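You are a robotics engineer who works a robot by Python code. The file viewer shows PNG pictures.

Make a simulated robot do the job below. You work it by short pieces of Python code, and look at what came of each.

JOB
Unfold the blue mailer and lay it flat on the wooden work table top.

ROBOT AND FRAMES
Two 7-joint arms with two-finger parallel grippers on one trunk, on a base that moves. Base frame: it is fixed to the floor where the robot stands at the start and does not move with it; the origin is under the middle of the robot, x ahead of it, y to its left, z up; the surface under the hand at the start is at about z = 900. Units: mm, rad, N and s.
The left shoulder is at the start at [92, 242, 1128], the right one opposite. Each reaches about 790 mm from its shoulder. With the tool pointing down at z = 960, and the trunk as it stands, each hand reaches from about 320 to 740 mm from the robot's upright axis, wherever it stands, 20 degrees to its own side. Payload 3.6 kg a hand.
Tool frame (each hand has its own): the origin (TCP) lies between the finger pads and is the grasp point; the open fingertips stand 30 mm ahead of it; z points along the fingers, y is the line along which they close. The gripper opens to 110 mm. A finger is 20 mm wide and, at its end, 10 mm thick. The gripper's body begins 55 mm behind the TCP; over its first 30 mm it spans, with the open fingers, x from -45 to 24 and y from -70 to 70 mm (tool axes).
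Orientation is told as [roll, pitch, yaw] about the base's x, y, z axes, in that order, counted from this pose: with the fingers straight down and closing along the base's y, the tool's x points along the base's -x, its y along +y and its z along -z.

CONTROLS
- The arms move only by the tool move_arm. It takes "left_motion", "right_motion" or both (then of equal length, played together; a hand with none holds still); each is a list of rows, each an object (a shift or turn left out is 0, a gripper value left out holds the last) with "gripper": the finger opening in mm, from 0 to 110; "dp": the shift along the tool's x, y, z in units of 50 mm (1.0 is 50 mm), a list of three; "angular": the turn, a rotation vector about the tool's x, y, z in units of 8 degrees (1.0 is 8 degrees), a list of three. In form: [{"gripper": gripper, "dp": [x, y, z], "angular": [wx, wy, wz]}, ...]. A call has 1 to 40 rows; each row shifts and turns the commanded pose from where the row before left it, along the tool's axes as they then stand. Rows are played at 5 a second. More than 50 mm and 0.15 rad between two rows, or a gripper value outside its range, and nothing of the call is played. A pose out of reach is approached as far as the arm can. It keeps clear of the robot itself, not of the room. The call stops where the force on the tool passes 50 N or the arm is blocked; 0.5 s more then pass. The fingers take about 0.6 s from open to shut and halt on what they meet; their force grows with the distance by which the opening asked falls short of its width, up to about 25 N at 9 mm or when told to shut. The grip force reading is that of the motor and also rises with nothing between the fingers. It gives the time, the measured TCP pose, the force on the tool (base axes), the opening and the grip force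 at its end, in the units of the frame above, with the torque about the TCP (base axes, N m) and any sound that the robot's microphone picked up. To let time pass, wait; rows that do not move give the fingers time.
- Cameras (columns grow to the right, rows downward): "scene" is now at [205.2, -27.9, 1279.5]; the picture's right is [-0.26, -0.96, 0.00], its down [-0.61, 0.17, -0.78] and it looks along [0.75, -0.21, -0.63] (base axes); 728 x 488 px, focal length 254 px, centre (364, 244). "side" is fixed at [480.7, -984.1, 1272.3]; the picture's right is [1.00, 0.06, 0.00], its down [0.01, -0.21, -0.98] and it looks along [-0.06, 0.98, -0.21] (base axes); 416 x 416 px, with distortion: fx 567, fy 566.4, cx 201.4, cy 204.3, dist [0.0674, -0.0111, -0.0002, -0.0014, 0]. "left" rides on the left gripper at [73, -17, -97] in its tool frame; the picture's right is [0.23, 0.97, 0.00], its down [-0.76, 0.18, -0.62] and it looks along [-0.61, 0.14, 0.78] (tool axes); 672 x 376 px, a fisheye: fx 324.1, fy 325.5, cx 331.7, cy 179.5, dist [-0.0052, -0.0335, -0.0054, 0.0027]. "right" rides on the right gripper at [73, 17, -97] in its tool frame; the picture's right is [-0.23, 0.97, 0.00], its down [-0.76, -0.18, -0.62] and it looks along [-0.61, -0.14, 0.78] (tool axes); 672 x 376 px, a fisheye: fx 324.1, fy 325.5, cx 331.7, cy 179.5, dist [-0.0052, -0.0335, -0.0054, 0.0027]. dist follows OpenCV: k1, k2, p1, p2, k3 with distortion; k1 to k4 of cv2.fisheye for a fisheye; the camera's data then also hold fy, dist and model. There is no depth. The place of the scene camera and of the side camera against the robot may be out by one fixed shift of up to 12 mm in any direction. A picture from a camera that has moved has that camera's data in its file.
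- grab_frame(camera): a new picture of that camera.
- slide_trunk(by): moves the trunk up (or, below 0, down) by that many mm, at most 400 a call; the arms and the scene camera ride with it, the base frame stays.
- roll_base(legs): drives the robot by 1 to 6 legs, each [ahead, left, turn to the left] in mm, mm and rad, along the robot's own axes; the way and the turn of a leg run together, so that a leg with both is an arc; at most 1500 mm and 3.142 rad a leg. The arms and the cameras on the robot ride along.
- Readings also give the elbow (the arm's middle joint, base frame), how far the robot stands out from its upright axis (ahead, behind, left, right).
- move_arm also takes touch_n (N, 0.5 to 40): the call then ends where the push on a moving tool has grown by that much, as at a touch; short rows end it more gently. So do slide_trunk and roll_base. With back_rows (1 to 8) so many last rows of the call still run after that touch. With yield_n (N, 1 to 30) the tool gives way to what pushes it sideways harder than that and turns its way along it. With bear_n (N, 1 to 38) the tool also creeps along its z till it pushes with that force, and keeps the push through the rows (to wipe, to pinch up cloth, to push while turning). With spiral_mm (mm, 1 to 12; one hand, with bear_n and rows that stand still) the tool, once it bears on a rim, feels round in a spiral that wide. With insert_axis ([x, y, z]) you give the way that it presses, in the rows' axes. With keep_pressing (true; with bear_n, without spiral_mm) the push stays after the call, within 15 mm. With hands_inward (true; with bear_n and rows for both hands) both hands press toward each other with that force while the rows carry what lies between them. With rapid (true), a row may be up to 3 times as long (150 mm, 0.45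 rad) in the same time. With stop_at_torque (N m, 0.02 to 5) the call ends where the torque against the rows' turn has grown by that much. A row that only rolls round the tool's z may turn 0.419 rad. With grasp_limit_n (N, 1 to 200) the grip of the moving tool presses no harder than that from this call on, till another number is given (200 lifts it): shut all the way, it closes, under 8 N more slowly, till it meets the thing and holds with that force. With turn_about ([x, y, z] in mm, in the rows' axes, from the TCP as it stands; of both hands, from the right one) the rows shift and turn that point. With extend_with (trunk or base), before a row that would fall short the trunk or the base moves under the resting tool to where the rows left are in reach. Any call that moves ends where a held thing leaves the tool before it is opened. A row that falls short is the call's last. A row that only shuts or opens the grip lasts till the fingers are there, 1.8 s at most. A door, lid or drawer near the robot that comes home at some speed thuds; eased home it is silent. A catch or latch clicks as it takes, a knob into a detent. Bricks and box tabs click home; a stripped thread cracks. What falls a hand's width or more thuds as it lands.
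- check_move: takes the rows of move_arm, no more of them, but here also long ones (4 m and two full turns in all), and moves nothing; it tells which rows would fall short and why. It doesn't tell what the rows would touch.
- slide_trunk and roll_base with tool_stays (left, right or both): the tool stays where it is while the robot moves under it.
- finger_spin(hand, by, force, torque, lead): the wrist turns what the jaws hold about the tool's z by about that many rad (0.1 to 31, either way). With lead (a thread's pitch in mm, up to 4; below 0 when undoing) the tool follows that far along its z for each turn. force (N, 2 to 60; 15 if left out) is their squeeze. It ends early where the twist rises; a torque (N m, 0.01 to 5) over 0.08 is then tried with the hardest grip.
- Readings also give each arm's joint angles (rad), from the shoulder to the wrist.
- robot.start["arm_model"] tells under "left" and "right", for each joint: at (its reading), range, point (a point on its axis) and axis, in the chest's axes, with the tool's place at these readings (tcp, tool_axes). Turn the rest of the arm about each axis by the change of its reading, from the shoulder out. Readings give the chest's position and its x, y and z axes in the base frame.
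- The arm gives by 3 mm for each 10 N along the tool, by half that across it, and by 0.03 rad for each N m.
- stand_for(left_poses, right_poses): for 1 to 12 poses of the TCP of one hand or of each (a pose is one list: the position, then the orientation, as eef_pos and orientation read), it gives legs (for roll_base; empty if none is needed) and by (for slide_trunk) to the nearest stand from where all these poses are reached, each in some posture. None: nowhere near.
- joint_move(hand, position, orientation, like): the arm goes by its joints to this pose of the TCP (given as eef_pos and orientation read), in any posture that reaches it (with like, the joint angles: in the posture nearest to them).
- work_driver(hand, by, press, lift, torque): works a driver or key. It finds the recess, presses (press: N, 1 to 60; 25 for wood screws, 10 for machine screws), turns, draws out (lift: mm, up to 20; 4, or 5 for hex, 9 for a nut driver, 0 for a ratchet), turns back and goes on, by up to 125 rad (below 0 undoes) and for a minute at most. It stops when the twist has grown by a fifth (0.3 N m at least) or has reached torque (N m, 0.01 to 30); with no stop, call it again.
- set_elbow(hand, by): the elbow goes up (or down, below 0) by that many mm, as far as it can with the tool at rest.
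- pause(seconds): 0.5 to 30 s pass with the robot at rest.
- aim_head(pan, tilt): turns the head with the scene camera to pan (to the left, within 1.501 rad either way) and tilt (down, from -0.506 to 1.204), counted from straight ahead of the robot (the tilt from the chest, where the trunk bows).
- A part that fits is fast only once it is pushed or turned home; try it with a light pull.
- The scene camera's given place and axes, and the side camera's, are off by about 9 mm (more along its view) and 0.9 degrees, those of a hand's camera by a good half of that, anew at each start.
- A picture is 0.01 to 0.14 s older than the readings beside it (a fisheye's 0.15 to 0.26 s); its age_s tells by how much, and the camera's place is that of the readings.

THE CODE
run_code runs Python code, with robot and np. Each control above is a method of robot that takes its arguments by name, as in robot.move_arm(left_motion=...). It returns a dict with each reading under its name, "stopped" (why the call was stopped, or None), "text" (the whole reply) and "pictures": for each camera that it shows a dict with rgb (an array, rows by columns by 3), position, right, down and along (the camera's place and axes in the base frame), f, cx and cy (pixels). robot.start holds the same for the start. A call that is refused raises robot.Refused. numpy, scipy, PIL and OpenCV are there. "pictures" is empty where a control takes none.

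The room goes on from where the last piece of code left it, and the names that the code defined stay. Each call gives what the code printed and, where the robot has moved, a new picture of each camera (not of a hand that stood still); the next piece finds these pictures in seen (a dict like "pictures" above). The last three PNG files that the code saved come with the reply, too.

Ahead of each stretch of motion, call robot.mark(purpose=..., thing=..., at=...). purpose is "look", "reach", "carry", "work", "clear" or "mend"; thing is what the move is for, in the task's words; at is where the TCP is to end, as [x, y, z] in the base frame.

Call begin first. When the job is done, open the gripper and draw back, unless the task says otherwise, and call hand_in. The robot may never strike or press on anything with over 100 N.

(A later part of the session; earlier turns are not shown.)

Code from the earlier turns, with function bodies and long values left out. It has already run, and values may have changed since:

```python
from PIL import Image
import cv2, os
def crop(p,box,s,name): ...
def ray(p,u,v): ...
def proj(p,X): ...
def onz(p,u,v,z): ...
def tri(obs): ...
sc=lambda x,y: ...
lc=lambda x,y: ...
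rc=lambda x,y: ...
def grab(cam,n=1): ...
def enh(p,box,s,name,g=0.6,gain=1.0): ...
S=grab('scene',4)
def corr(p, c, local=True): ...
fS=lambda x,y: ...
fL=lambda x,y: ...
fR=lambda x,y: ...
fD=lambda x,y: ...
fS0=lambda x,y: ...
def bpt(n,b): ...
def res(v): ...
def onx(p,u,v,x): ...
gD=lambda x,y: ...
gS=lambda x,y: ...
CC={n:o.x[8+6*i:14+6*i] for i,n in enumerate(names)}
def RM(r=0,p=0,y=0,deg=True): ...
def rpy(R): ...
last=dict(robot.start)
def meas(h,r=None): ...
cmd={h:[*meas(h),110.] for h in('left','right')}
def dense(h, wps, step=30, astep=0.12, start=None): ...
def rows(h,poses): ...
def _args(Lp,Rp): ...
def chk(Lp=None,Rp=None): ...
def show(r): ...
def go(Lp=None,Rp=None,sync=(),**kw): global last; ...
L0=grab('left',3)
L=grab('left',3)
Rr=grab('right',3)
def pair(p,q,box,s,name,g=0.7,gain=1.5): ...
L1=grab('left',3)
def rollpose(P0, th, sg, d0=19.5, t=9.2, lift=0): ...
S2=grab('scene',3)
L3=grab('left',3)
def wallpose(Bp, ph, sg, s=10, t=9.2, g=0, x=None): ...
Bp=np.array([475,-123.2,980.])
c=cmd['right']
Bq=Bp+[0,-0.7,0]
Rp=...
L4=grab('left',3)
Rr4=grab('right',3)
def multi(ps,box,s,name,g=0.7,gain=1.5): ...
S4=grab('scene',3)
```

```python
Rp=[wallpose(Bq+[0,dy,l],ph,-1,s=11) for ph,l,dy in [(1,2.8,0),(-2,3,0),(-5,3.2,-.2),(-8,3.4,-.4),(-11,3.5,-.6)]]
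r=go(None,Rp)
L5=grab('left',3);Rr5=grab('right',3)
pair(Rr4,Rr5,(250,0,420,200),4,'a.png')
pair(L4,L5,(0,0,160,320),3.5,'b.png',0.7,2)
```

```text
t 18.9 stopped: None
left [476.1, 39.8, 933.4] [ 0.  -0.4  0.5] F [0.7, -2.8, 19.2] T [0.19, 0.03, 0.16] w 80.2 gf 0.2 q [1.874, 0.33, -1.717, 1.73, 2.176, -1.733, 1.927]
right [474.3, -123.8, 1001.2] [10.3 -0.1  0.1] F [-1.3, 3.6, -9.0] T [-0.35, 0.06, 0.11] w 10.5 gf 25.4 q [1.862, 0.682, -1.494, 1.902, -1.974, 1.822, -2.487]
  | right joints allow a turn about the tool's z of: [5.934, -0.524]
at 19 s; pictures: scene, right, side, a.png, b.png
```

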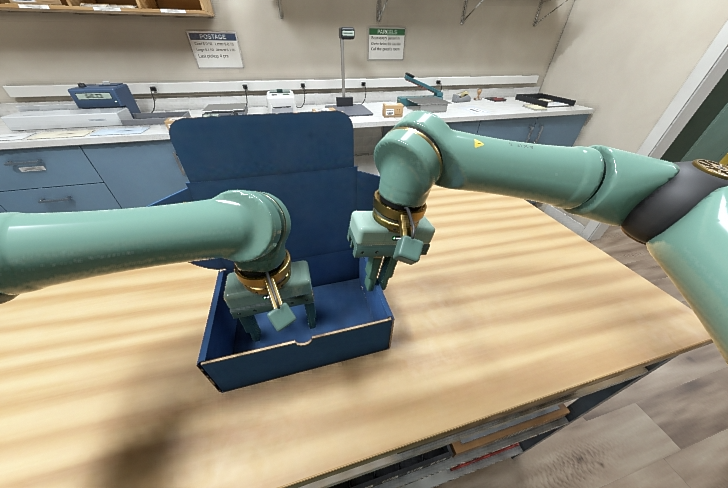

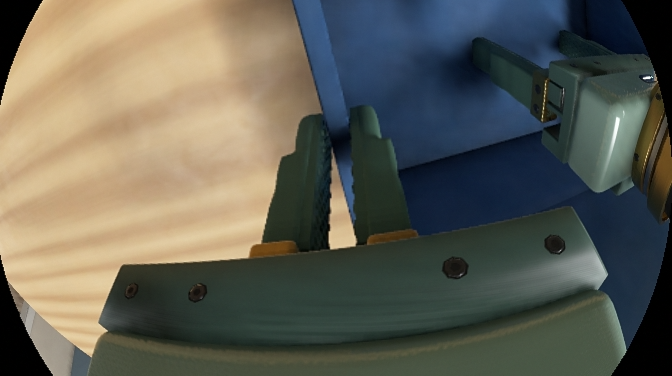

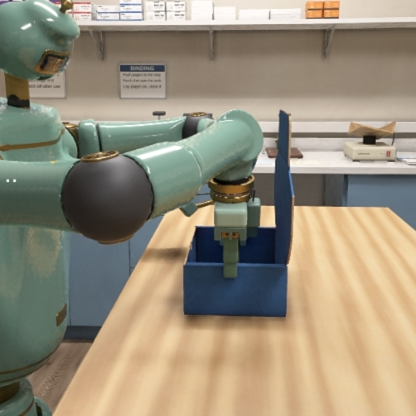

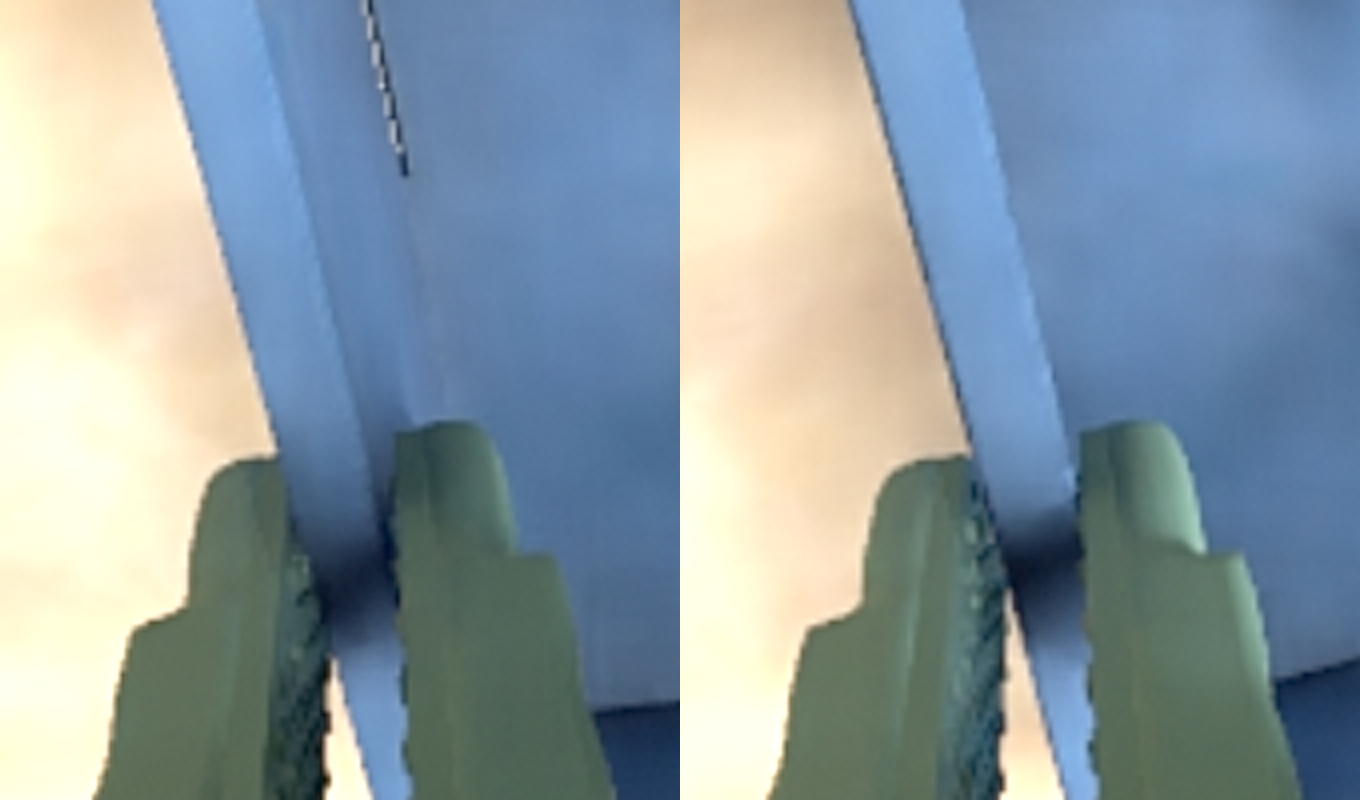

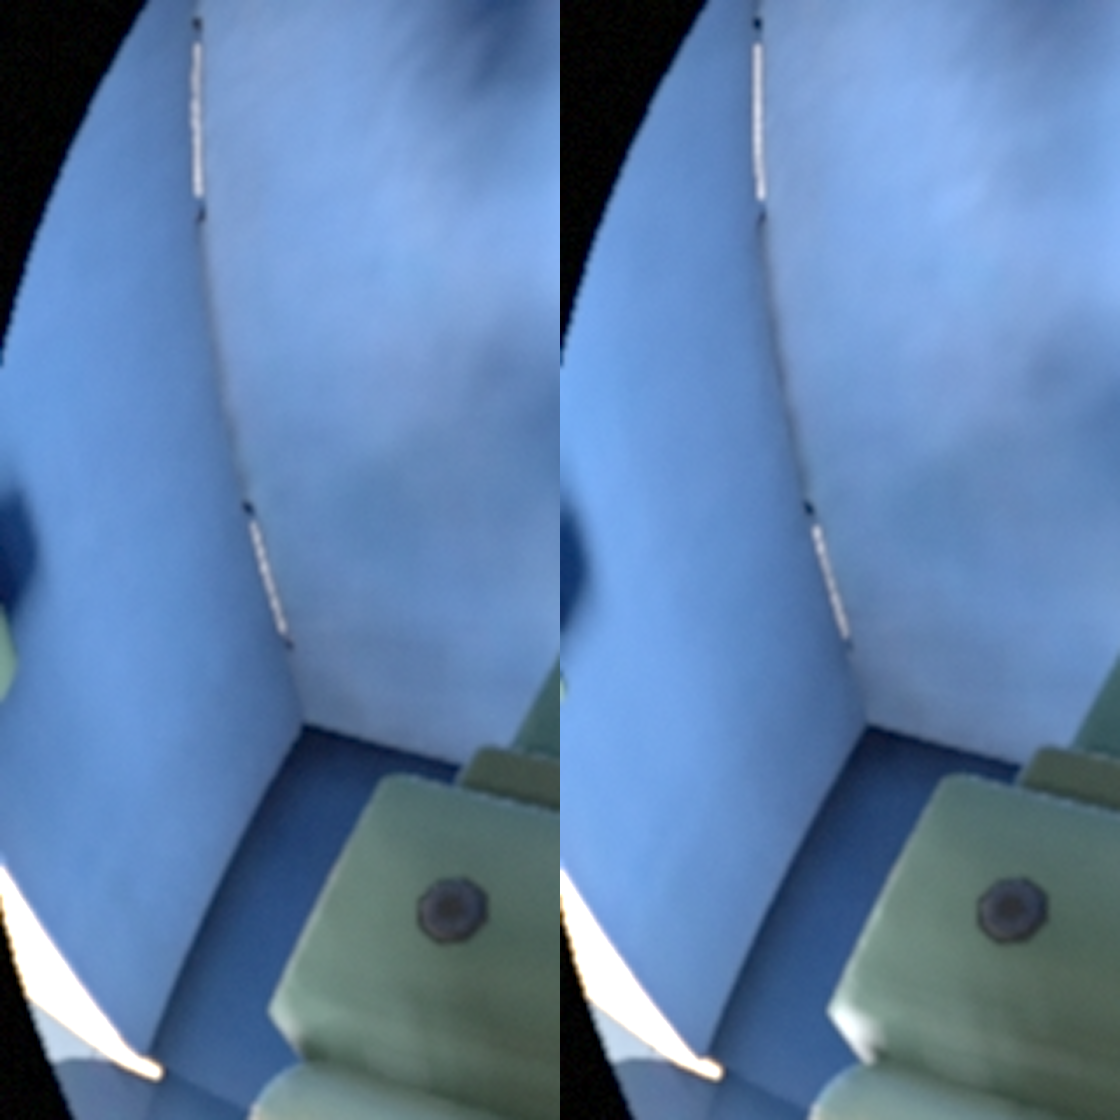

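```python
L5=grab('left',6)
multi([L,L4,L5],(0,255,55,320),9,'a.png',0.8,1.6)
multi([L,L4,L5],(55,110,100,220),10,'b.png',0.8,2.2)
for nm,p in (('L0',L0),('L',L),('L1',L1),('L4',L4),('L5',L5)):
    a=p['f64'][25:45,50:66,0].mean(0); print(nm,a)
S5=grab('scene',3)
multi([S,S4,S5],(370,300,400,335),16,'c.png',0.7,1.2)
print(onz(corr(L5,CC['left']),57,35,903),onz(corr(L5,CC['left']),58,35,903),L5['position'])
```

```text
L0 [27.4 27.4 27.  26.6 26.2 25.3 24.7 30.6 40.7 44.2 44.3 44.5 44.7 44.5
 44.4 44.4]
L [26.2 25.8 25.  24.6 24.4 26.9 48.1 69.5 58.6 46.3 44.3 43.8 43.7 43.6
 43.7 44.2]
L1 [25.6 25.3 24.9 24.4 23.9 25.9 47.2 68.4 57.6 45.1 43.6 43.4 43.3 43.3
 43.5 43.3]
L4 [26.9 26.4 25.8 26.9 37.4 61.6 72.2 53.7 44.7 45.4 45.  45.  44.8 44.6
 44.7 44.9]
L5 [28.3 27.8 27.6 27.3 32.  64.  91.  69.6 48.5 46.1 45.2 45.  44.9 44.7
 44.7 45.1]
[ 440.8 -114.2  903. ] [ 440.9 -113.3  903. ] [ 403.    22.  1029.5]
at 19 s; pictures: a.png, b.png, c.png
```

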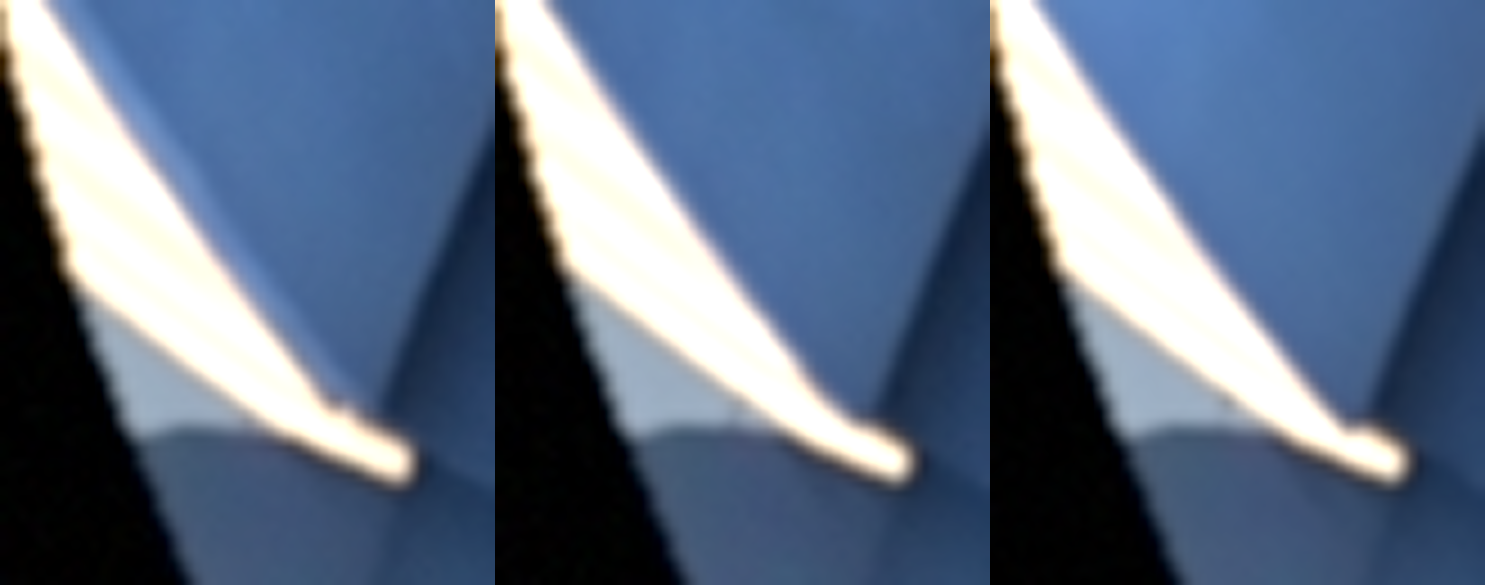

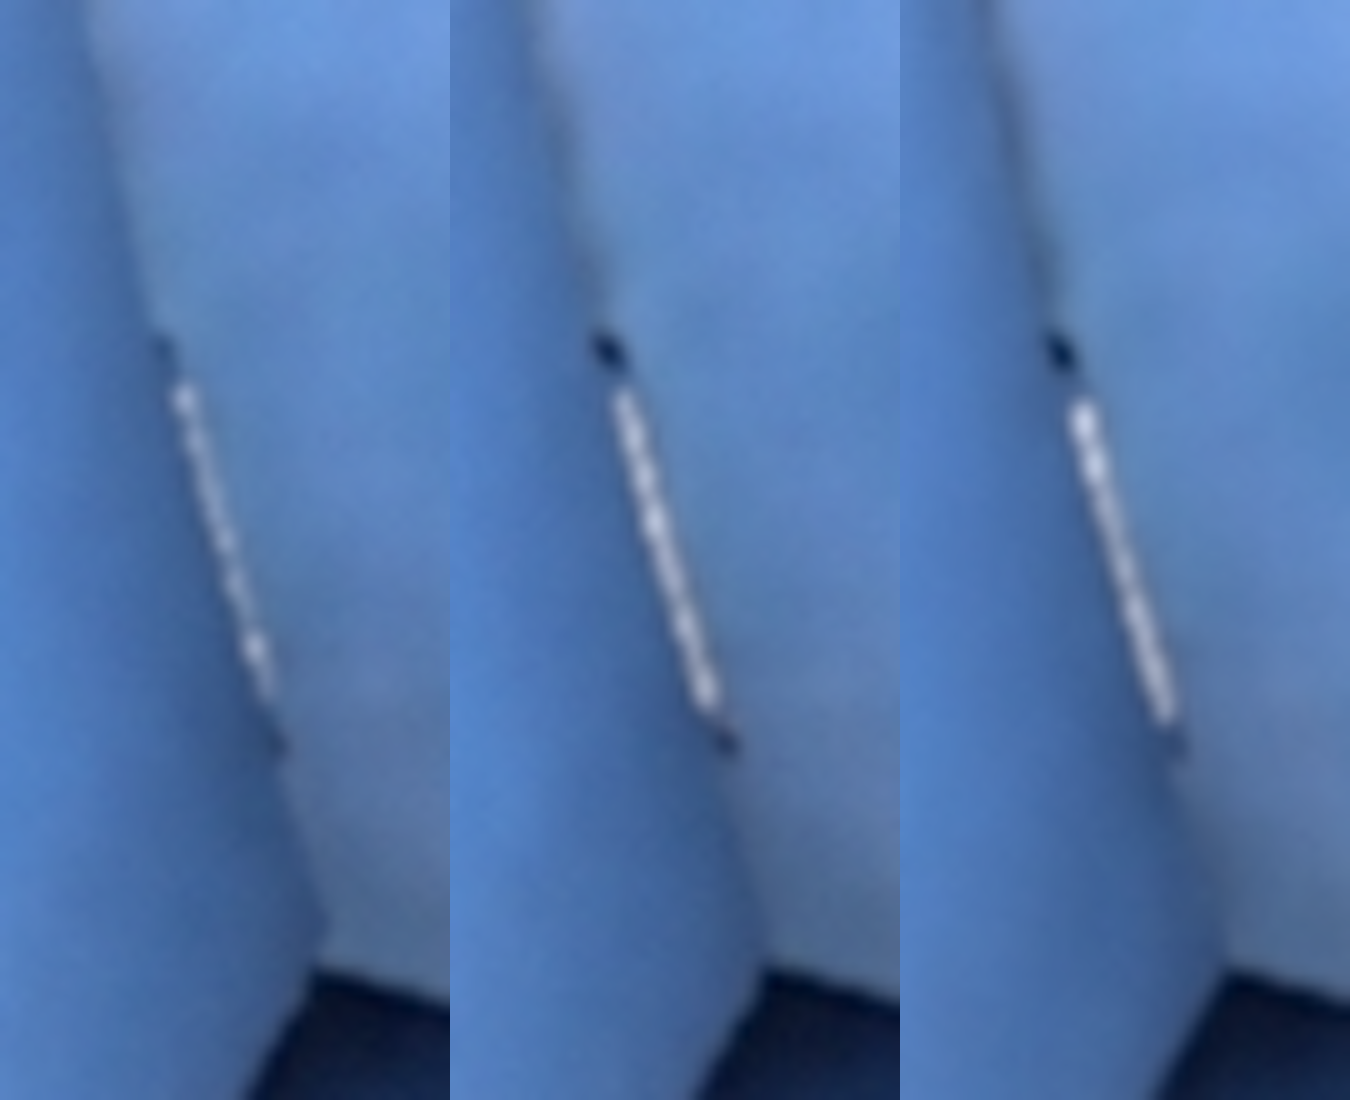

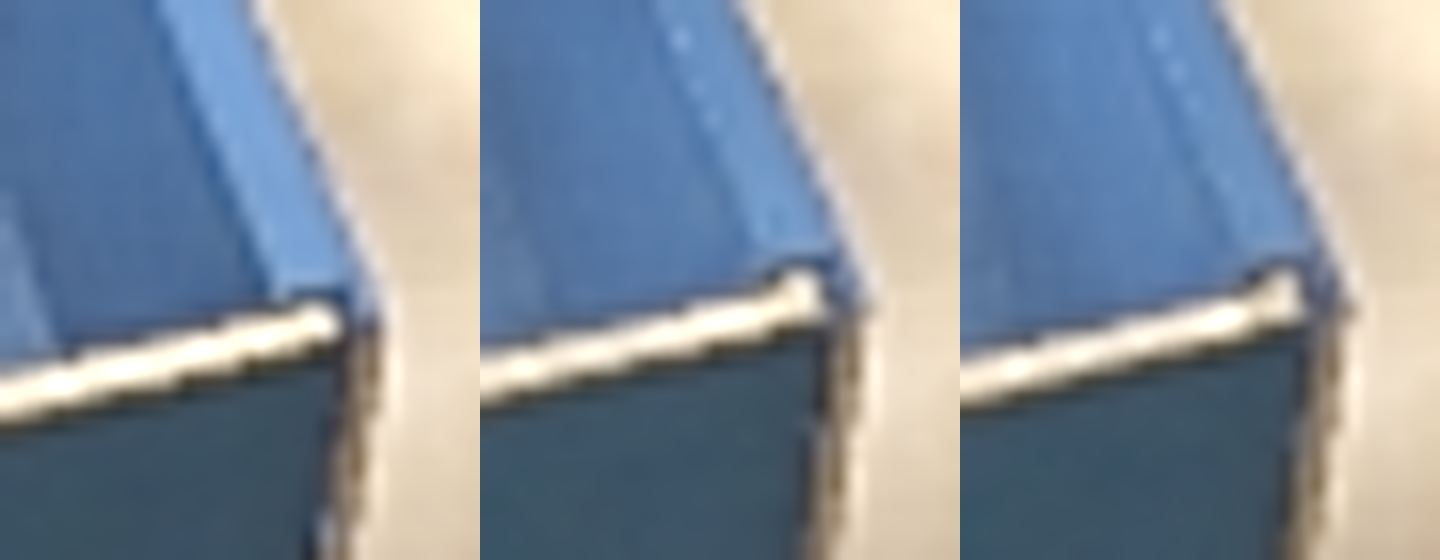

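```python
r=robot.pause(seconds=1.0); last={**last,**r}; show(r)
L6=grab('left',6)
for nm,p in (('L5',L5),('L6',L6)):
    print(nm,p['f64'][25:45,50:66,0].mean(0)); print(nm,p['f64'][90:92,54:68,0].mean(0))
for nm,p in (('L0',L0),('L',L),('L3',L3),('L4',L4),('L5',L5),('L6',L6)):
    print(nm,p['f64'][268:272,8:24,0].mean(0))
```

```text
t 19.9 stopped: None
left [476.1, 39.7, 933.3] [ 0.  -0.4  0.5] F [1.8, -1.8, 19.6] T [0.23, 0.02, 0.15] w 80.2 gf 0.5 q [1.874, 0.33, -1.717, 1.73, 2.176, -1.733, 1.927]
right [474.3, -123.9, 1001.0] [10.3 -0.1  0.1] F [-1.1, 3.7, -9.1] T [-0.35, 0.0, 0.12] w 10.5 gf 25.2 q [1.862, 0.684, -1.494, 1.902, -1.974, 1.82, -2.487]
L5 [28.3 27.8 27.6 27.3 32.  64.  91.  69.6 48.5 46.1 45.2 45.  44.9 44.7
 44.7 45.1]
L5 [29.4 28.8 28.  27.3 27.7 27.7 28.1 31.7 35.8 39.9 42.6 43.8 44.6 44.2]
L6 [28.3 27.8 27.5 26.8 31.6 64.5 92.4 70.8 49.  46.2 45.2 45.  45.3 45.1
 45.1 45.2]
L6 [29.2 29.3 28.5 28.4 28.1 27.1 26.8 30.6 36.2 40.5 43.5 45.5 46.8 46.7]
L0 [230.1 228.7 225.8 219.2 202.9 169.5 124.4  87.3  66.7  56.5  48.1  42.2
  38.   36.8  37.3  37.3]
L [226.  224.3 220.8 214.2 198.1 164.4 120.8  86.1  66.2  55.8  47.3  41.2
  37.1  36.6  35.9  35.7]
L3 [222.2 222.1 220.  214.6 200.5 171.  128.8  91.1  68.8  56.8  48.8  42.1
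  38.8  37.2  37.2  36.9]
L4 [227.9 229.7 229.2 225.2 213.3 187.4 145.2  97.2  61.2  43.1  37.2  36.1
  36.2  36.7  36.8  36.2]
L5 [230.8 231.9 229.9 222.8 203.5 166.6 118.1  75.8  51.   42.5  40.8  41.
  41.   41.   40.7  40.4]
L6 [230.6 231.8 230.7 224.  205.  168.9 120.4  77.2  51.4  42.5  40.5  40.9
  41.   40.6  40.3  39.6]
at 20 s; pictures: scene, side
```

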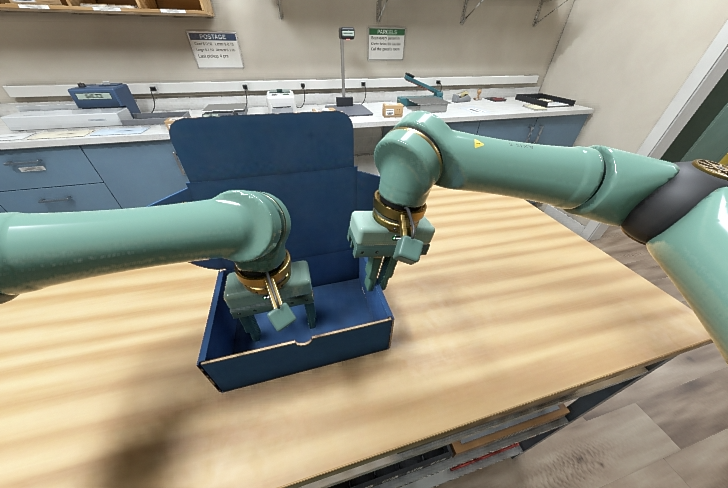

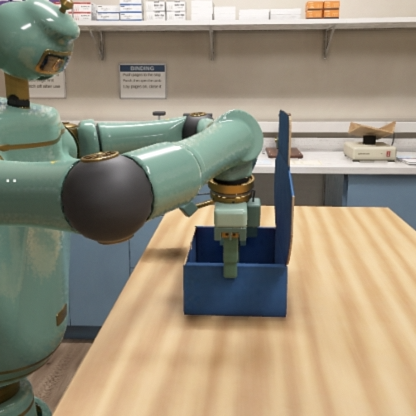

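```python
Rp=[wallpose(Bq+[0,dy,l],ph,-1,s=11) for ph,l,dy in [(-15,3.5,-.6),(-19,3.5,-.6),(-23,3.5,-.6)]]
r=go(None,Rp)
L7=grab('left',4);Rr7=grab('right',3)
pair(Rr5,Rr7,(250,0,420,200),4,'a.png')
pair(L6,L7,(0,0,160,320),3.5,'b.png',0.7,2)
for nm,p in (('L6',L6),('L7',L7)):
    print(nm,p['f64'][25:45,50:66,0].mean(0)); print(nm,p['f64'][268:272,8:24,0].mean(0))
```

```text
t 21.0 stopped: None
left [475.9, 39.7, 933.4] [-0.1 -0.3  0.3] F [1.3, -1.4, 20.1] T [0.17, 0.1, 0.1] w 80.2 gf 0.3 q [1.874, 0.33, -1.717, 1.73, 2.176, -1.733, 1.925]
right [472.9, -127.5, 1001.7] [22.2 -0.2  0.3] F [-1.8, 2.2, -10.5] T [-0.44, -0.12, 0.03] w 13.1 gf 24.8 q [1.738, 0.799, -1.375, 1.939, -1.869, 1.662, -2.506]
  | right joints allow a turn about the tool's z of: [6.109, -0.524]
L6 [28.3 27.8 27.5 26.8 31.6 64.5 92.4 70.8 49.  46.2 45.2 45.  45.3 45.1
 45.1 45.2]
L6 [230.6 231.8 230.7 224.  205.  168.9 120.4  77.2  51.4  42.5  40.5  40.9
  41.   40.6  40.3  39.6]
L7 [27.3 27.  26.8 26.6 30.8 61.7 88.1 67.2 46.7 44.4 43.6 43.5 43.4 43.3
 43.4 43.8]
L7 [226.4 226.2 223.2 214.4 193.8 156.9 110.   69.8  47.9  41.   39.9  39.8
  40.1  40.1  39.8  39.1]
at 21 s; pictures: scene, right, side, a.png, b.png
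```

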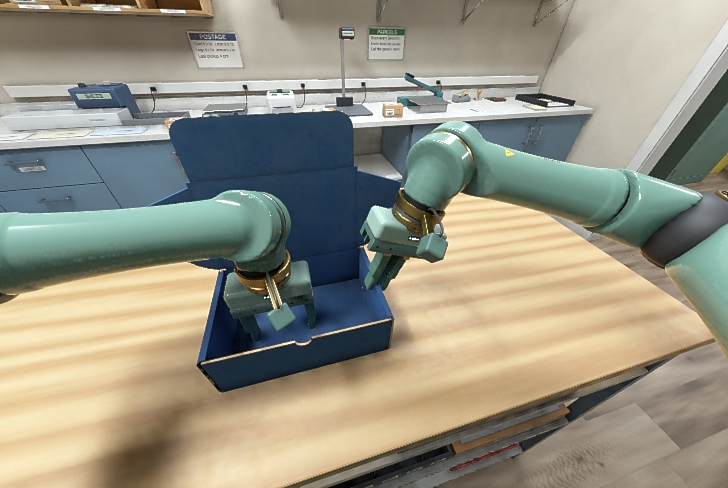

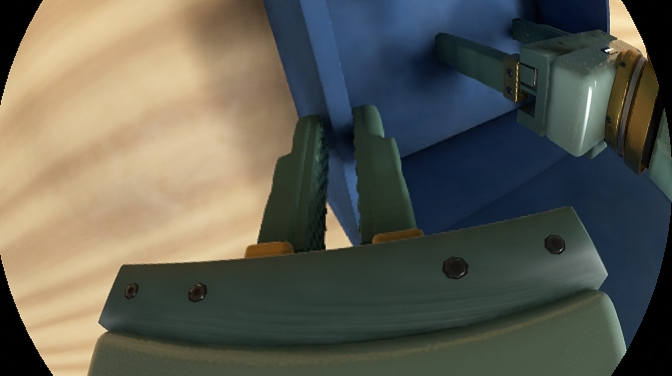

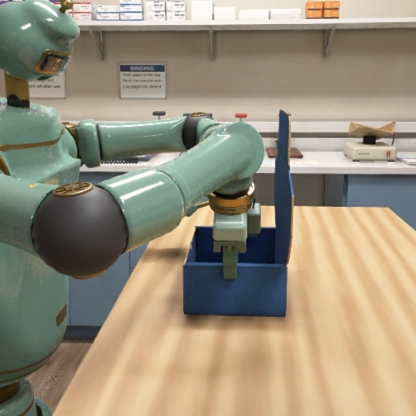

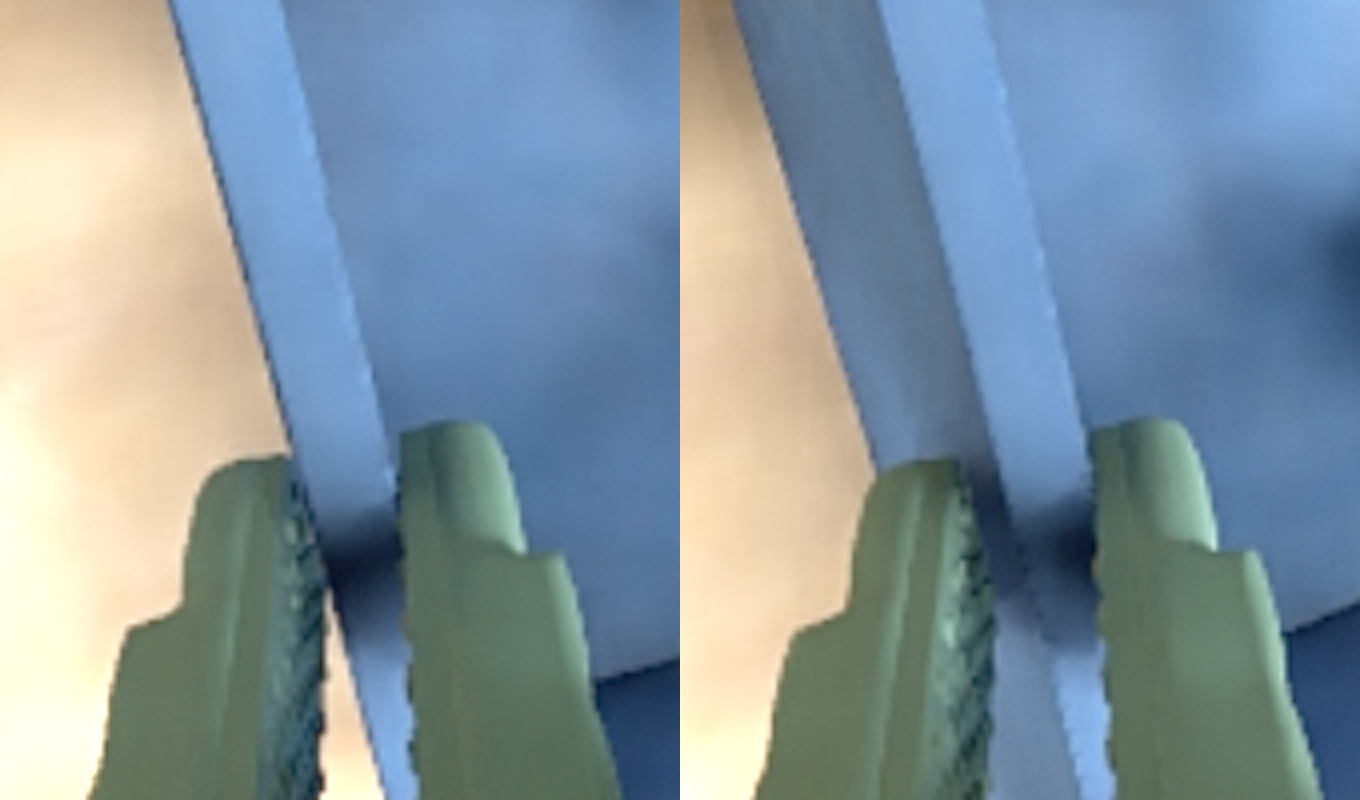

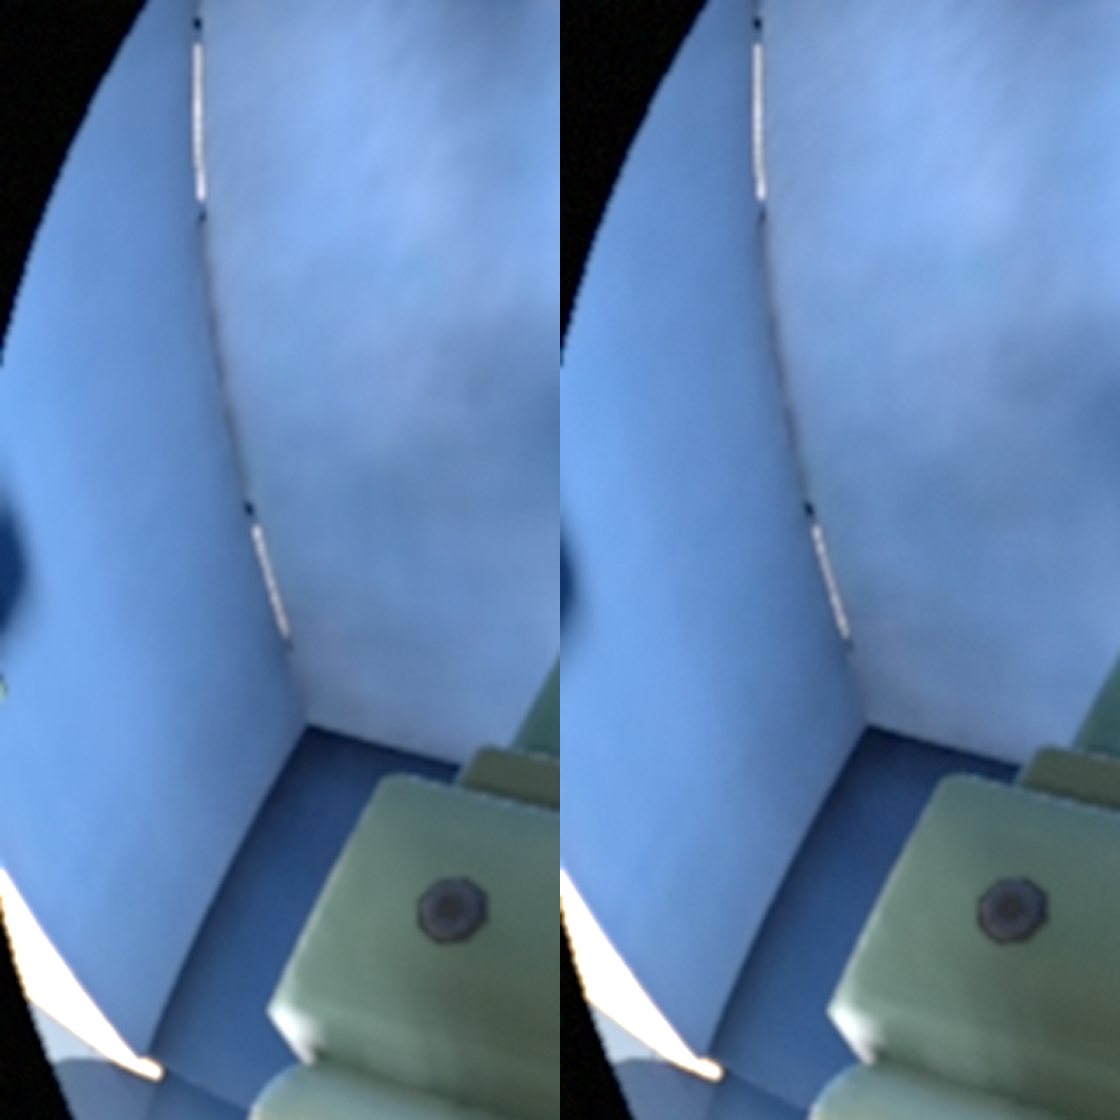

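```python
robot.mark(purpose='mend',thing='right side wall of the blue mailer: new pinch',at=[475,-118,1000])
c=cmd['right']
Rp=[(c[0],c[1],28)]+[wallpose(Bp,ph,-1,s=11,g=28) for ph in (-17,-11,-5,0)]
r=go(None,Rp); print(cmd['right'][0])
L8=grab('left',4);Rr8=grab('right',3)
pair(Rr7,Rr8,(250,0,420,200),4,'a.png')
pair(L7,L8,(0,0,160,320),3.5,'b.png',0.7,2)
for nm,p in (('L0',L0),('L7',L7),('L8',L8)):
    print(nm,p['f64'][25:45,50:66,0].mean(0)); print(nm,p['f64'][268:272,8:24,0].mean(0))
```

```text
t 23.5 stopped: None
left [475.9, 39.7, 933.3] [-0.1 -0.3  0.3] F [1.9, -0.9, 18.9] T [0.24, 0.05, 0.13] w 80.2 gf 0.2 q [1.874, 0.33, -1.717, 1.73, 2.175, -1.733, 1.925]
right [473.8, -117.9, 1000.6] [ 0.2 -0.1  0.3] F [0.2, 0.2, -0.8] T [0.02, 0.01, 0.02] w 28.1 gf 0.0 q [1.957, 0.571, -1.602, 1.855, -2.033, 1.937, -2.491]
  | right joints allow a turn about the tool's z of: [5.934, -0.524]
[ 475.  -118.6  999. ]
L0 [27.4 27.4 27.  26.6 26.2 25.3 24.7 30.6 40.7 44.2 44.3 44.5 44.7 44.5
 44.4 44.4]
L0 [230.1 228.7 225.8 219.2 202.9 169.5 124.4  87.3  66.7  56.5  48.1  42.2
  38.   36.8  37.3  37.3]
L7 [27.3 27.  26.8 26.6 30.8 61.7 88.1 67.2 46.7 44.4 43.6 43.5 43.4 43.3
 43.4 43.8]
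L7 [226.4 226.2 223.2 214.4 193.8 156.9 110.   69.8  47.9  41.   39.9  39.8
  40.1  40.1  39.8  39.1]
L8 [28.7 28.  27.9 27.6 32.5 64.9 93.  72.3 49.9 46.4 45.5 45.4 45.4 45.3
 45.4 45.9]
L8 [234.1 235.2 233.2 227.1 211.1 176.8 128.6  81.9  52.6  41.   38.6  39.3
  39.8  40.   39.7  39.3]
at 24 s; pictures: scene, right, side, a.png, b.png
```

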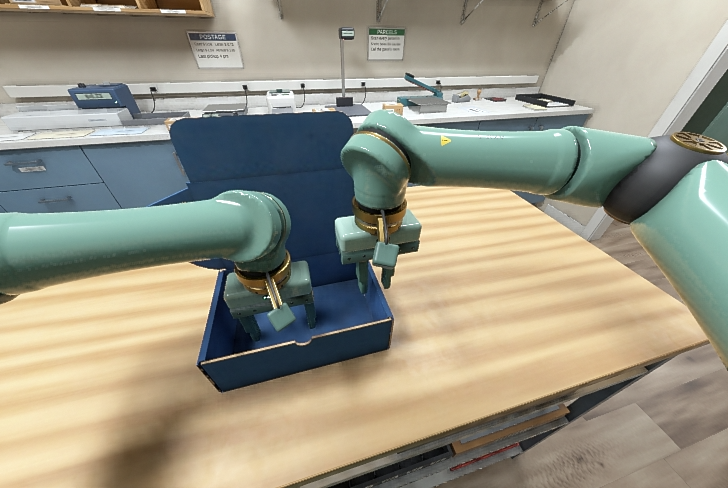

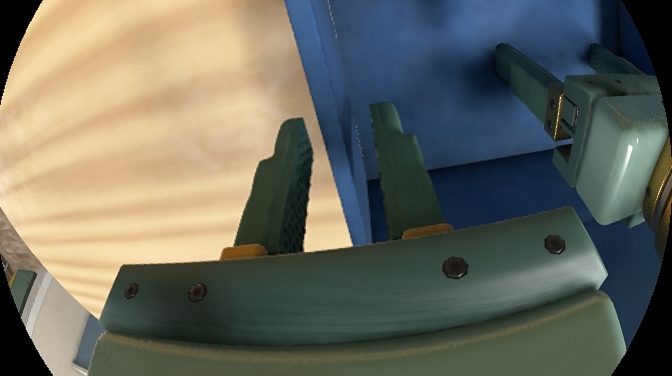

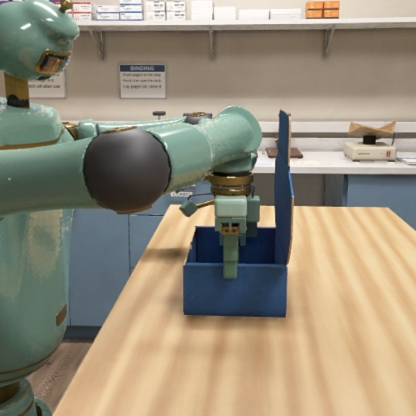

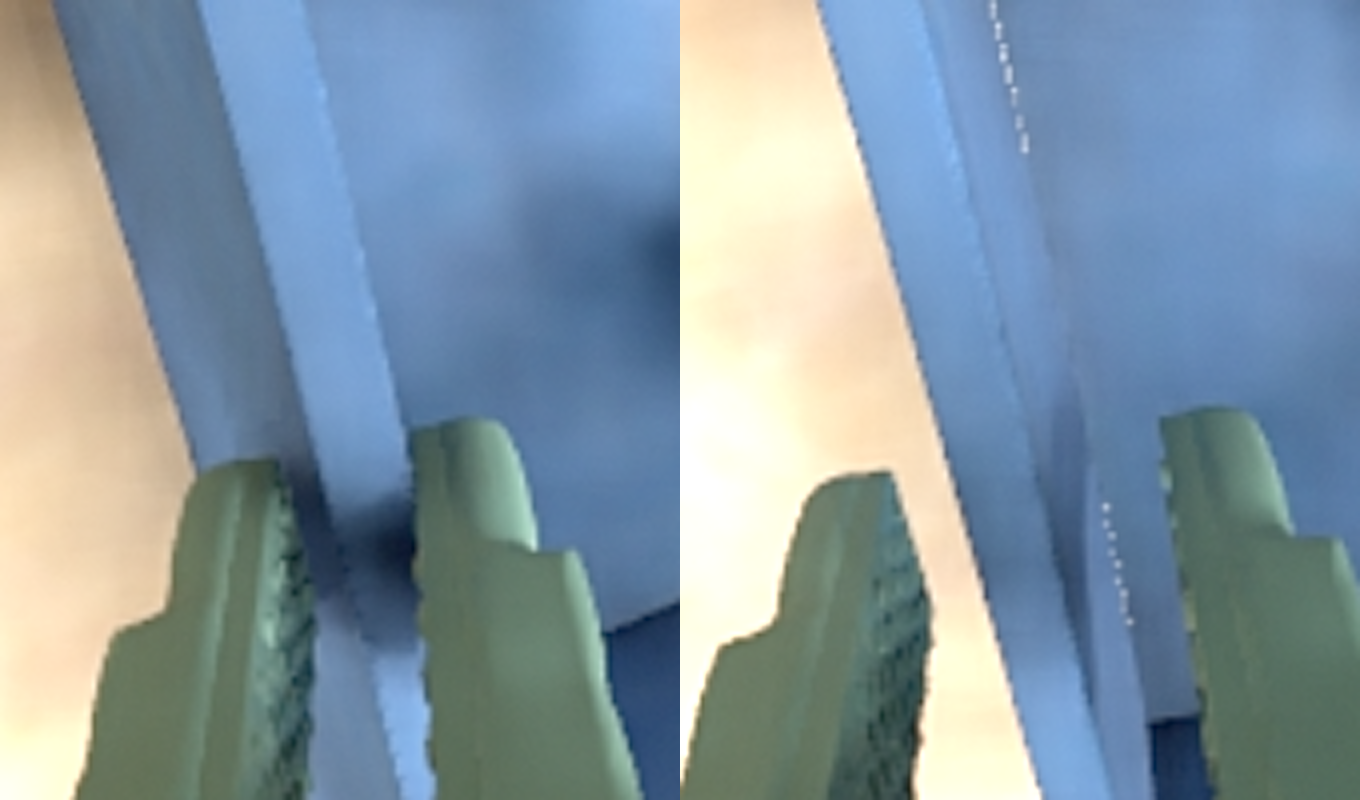

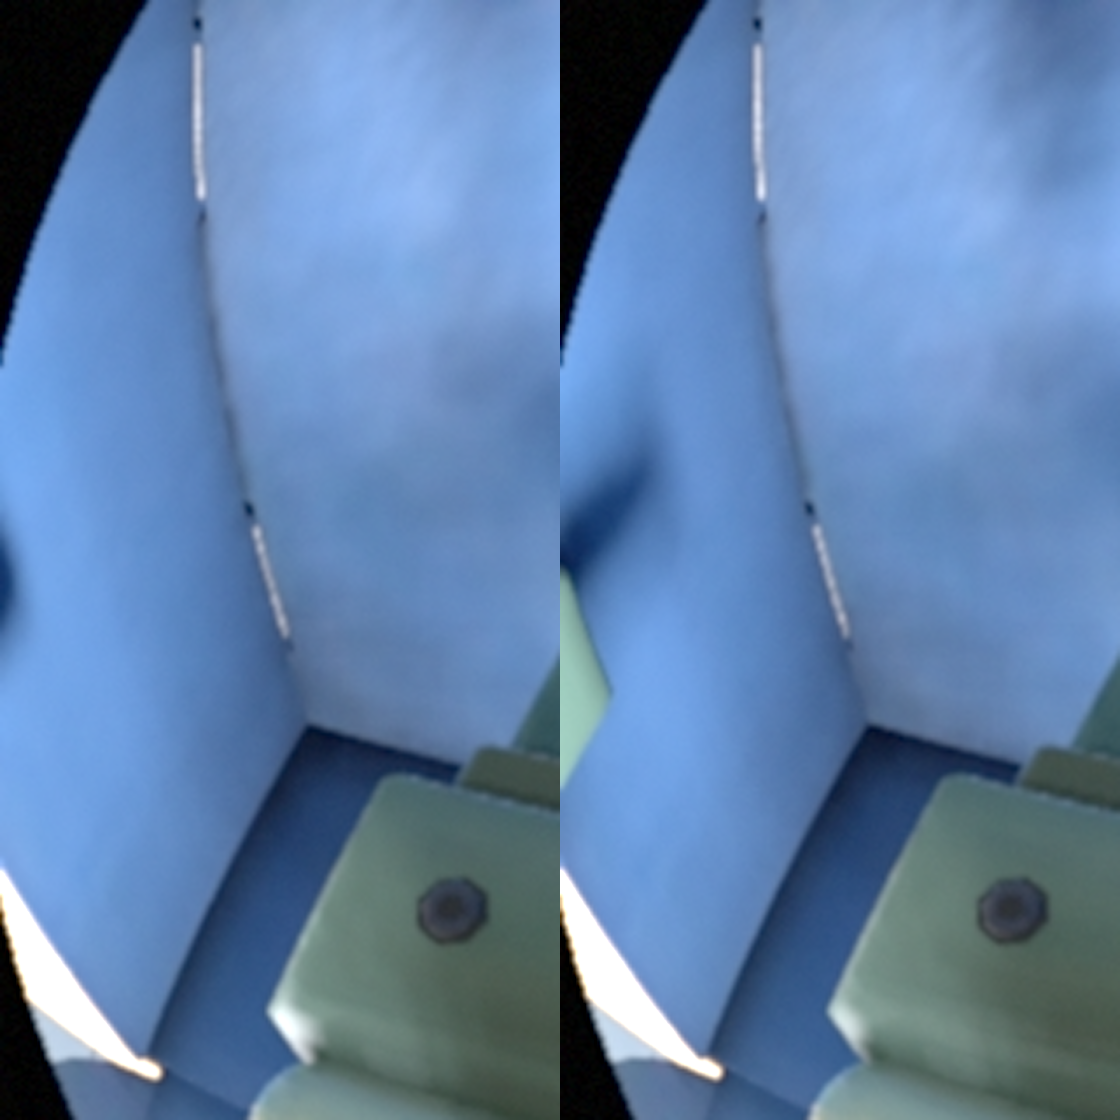

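```python
Rp=[wallpose(Bp,ph,-1,s=s,g=g) for ph,s,g in [(7,9,26),(14,7,24),(20,6,22)]]
r=go(None,Rp)
robot.mark(purpose='work',thing='right inner wall of the blue mailer: draw its tabs out of the slots',at=[475,-120,1006])
Rp=[wallpose(Bp+[0,-.3,0],20,-1,s=6)]*2+[wallpose(Bp+[0,-.3,l],ph,-1,s=6) for ph,l in [(16,1),(12,2),(8,2.5),(4,2.5),(0,2.5),(-4,2.5),(-8,2.5)]]
r=go(None,Rp,grasp_limit_n=200)
L9=grab('left',4);Rr9=grab('right',3)
pair(Rr8,Rr9,(250,0,420,200),4,'a.png')
pair(L8,L9,(0,0,160,320),3.5,'b.png',0.7,2)
for nm,p in (('L8',L8),('L9',L9)):
    print(nm,p['f64'][25:45,50:66,0].mean(0)); print(nm,p['f64'][268:272,8:24,0].mean(0))
```

```text
t 24.6 stopped: None
left [475.9, 39.7, 933.3] [-0.1 -0.3  0.3] F [0.7, -0.3, 18.6] T [0.19, 0.06, 0.1] w 80.2 gf 0.0 q [1.874, 0.33, -1.717, 1.73, 2.175, -1.733, 1.925]
right [474.9, -108.7, 1002.7] [-20.1   0.   -0.3] F [0.5, -0.8, 0.0] T [0.01, -0.03, 0.01] w 21.7 gf 0.1 q [2.11, 0.321, -1.824, 1.724, -2.096, 2.147, -2.546]
  | right joints allow a turn about the tool's z of: [0.873, -0.524]
t 27.0 stopped: None
left [475.7, 40.0, 933.6] [-0.2 -0.2  0.1] F [0.3, -0.3, 19.8] T [0.03, 0.11, 0.07] w 80.1 gf 0.0 q [1.871, 0.333, -1.716, 1.731, 2.173, -1.731, 1.92]
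right [473.6, -121.8, 1006.8] [ 7.6 -0.1  0.3] F [0.5, -0.9, -8.0] T [-0.32, -0.1, 0.0] w 9.1 gf 24.8 q [1.892, 0.653, -1.515, 1.888, -1.991, 1.866, -2.492]
  | right joints allow a turn about the tool's z of: [5.934, -0.524]
L8 [28.7 28.  27.9 27.6 32.5 64.9 93.  72.3 49.9 46.4 45.5 45.4 45.4 45.3
 45.4 45.9]
L8 [234.1 235.2 233.2 227.1 211.1 176.8 128.6  81.9  52.6  41.   38.6  39.3
  39.8  40.   39.7  39.3]
L9 [30.6 30.7 30.5 29.8 29.4 29.1 28.9 33.7 66.9 96.7 74.4 40.  32.8 36.3
 39.7 41.9]
L9 [224.6 221.1 203.6 164.8 113.8  69.9  48.   42.3  41.6  41.5  42.1  42.8
  42.8  42.2  41.1  40.8]
at 27 s; pictures: scene, right, side, a.png, b.png
```

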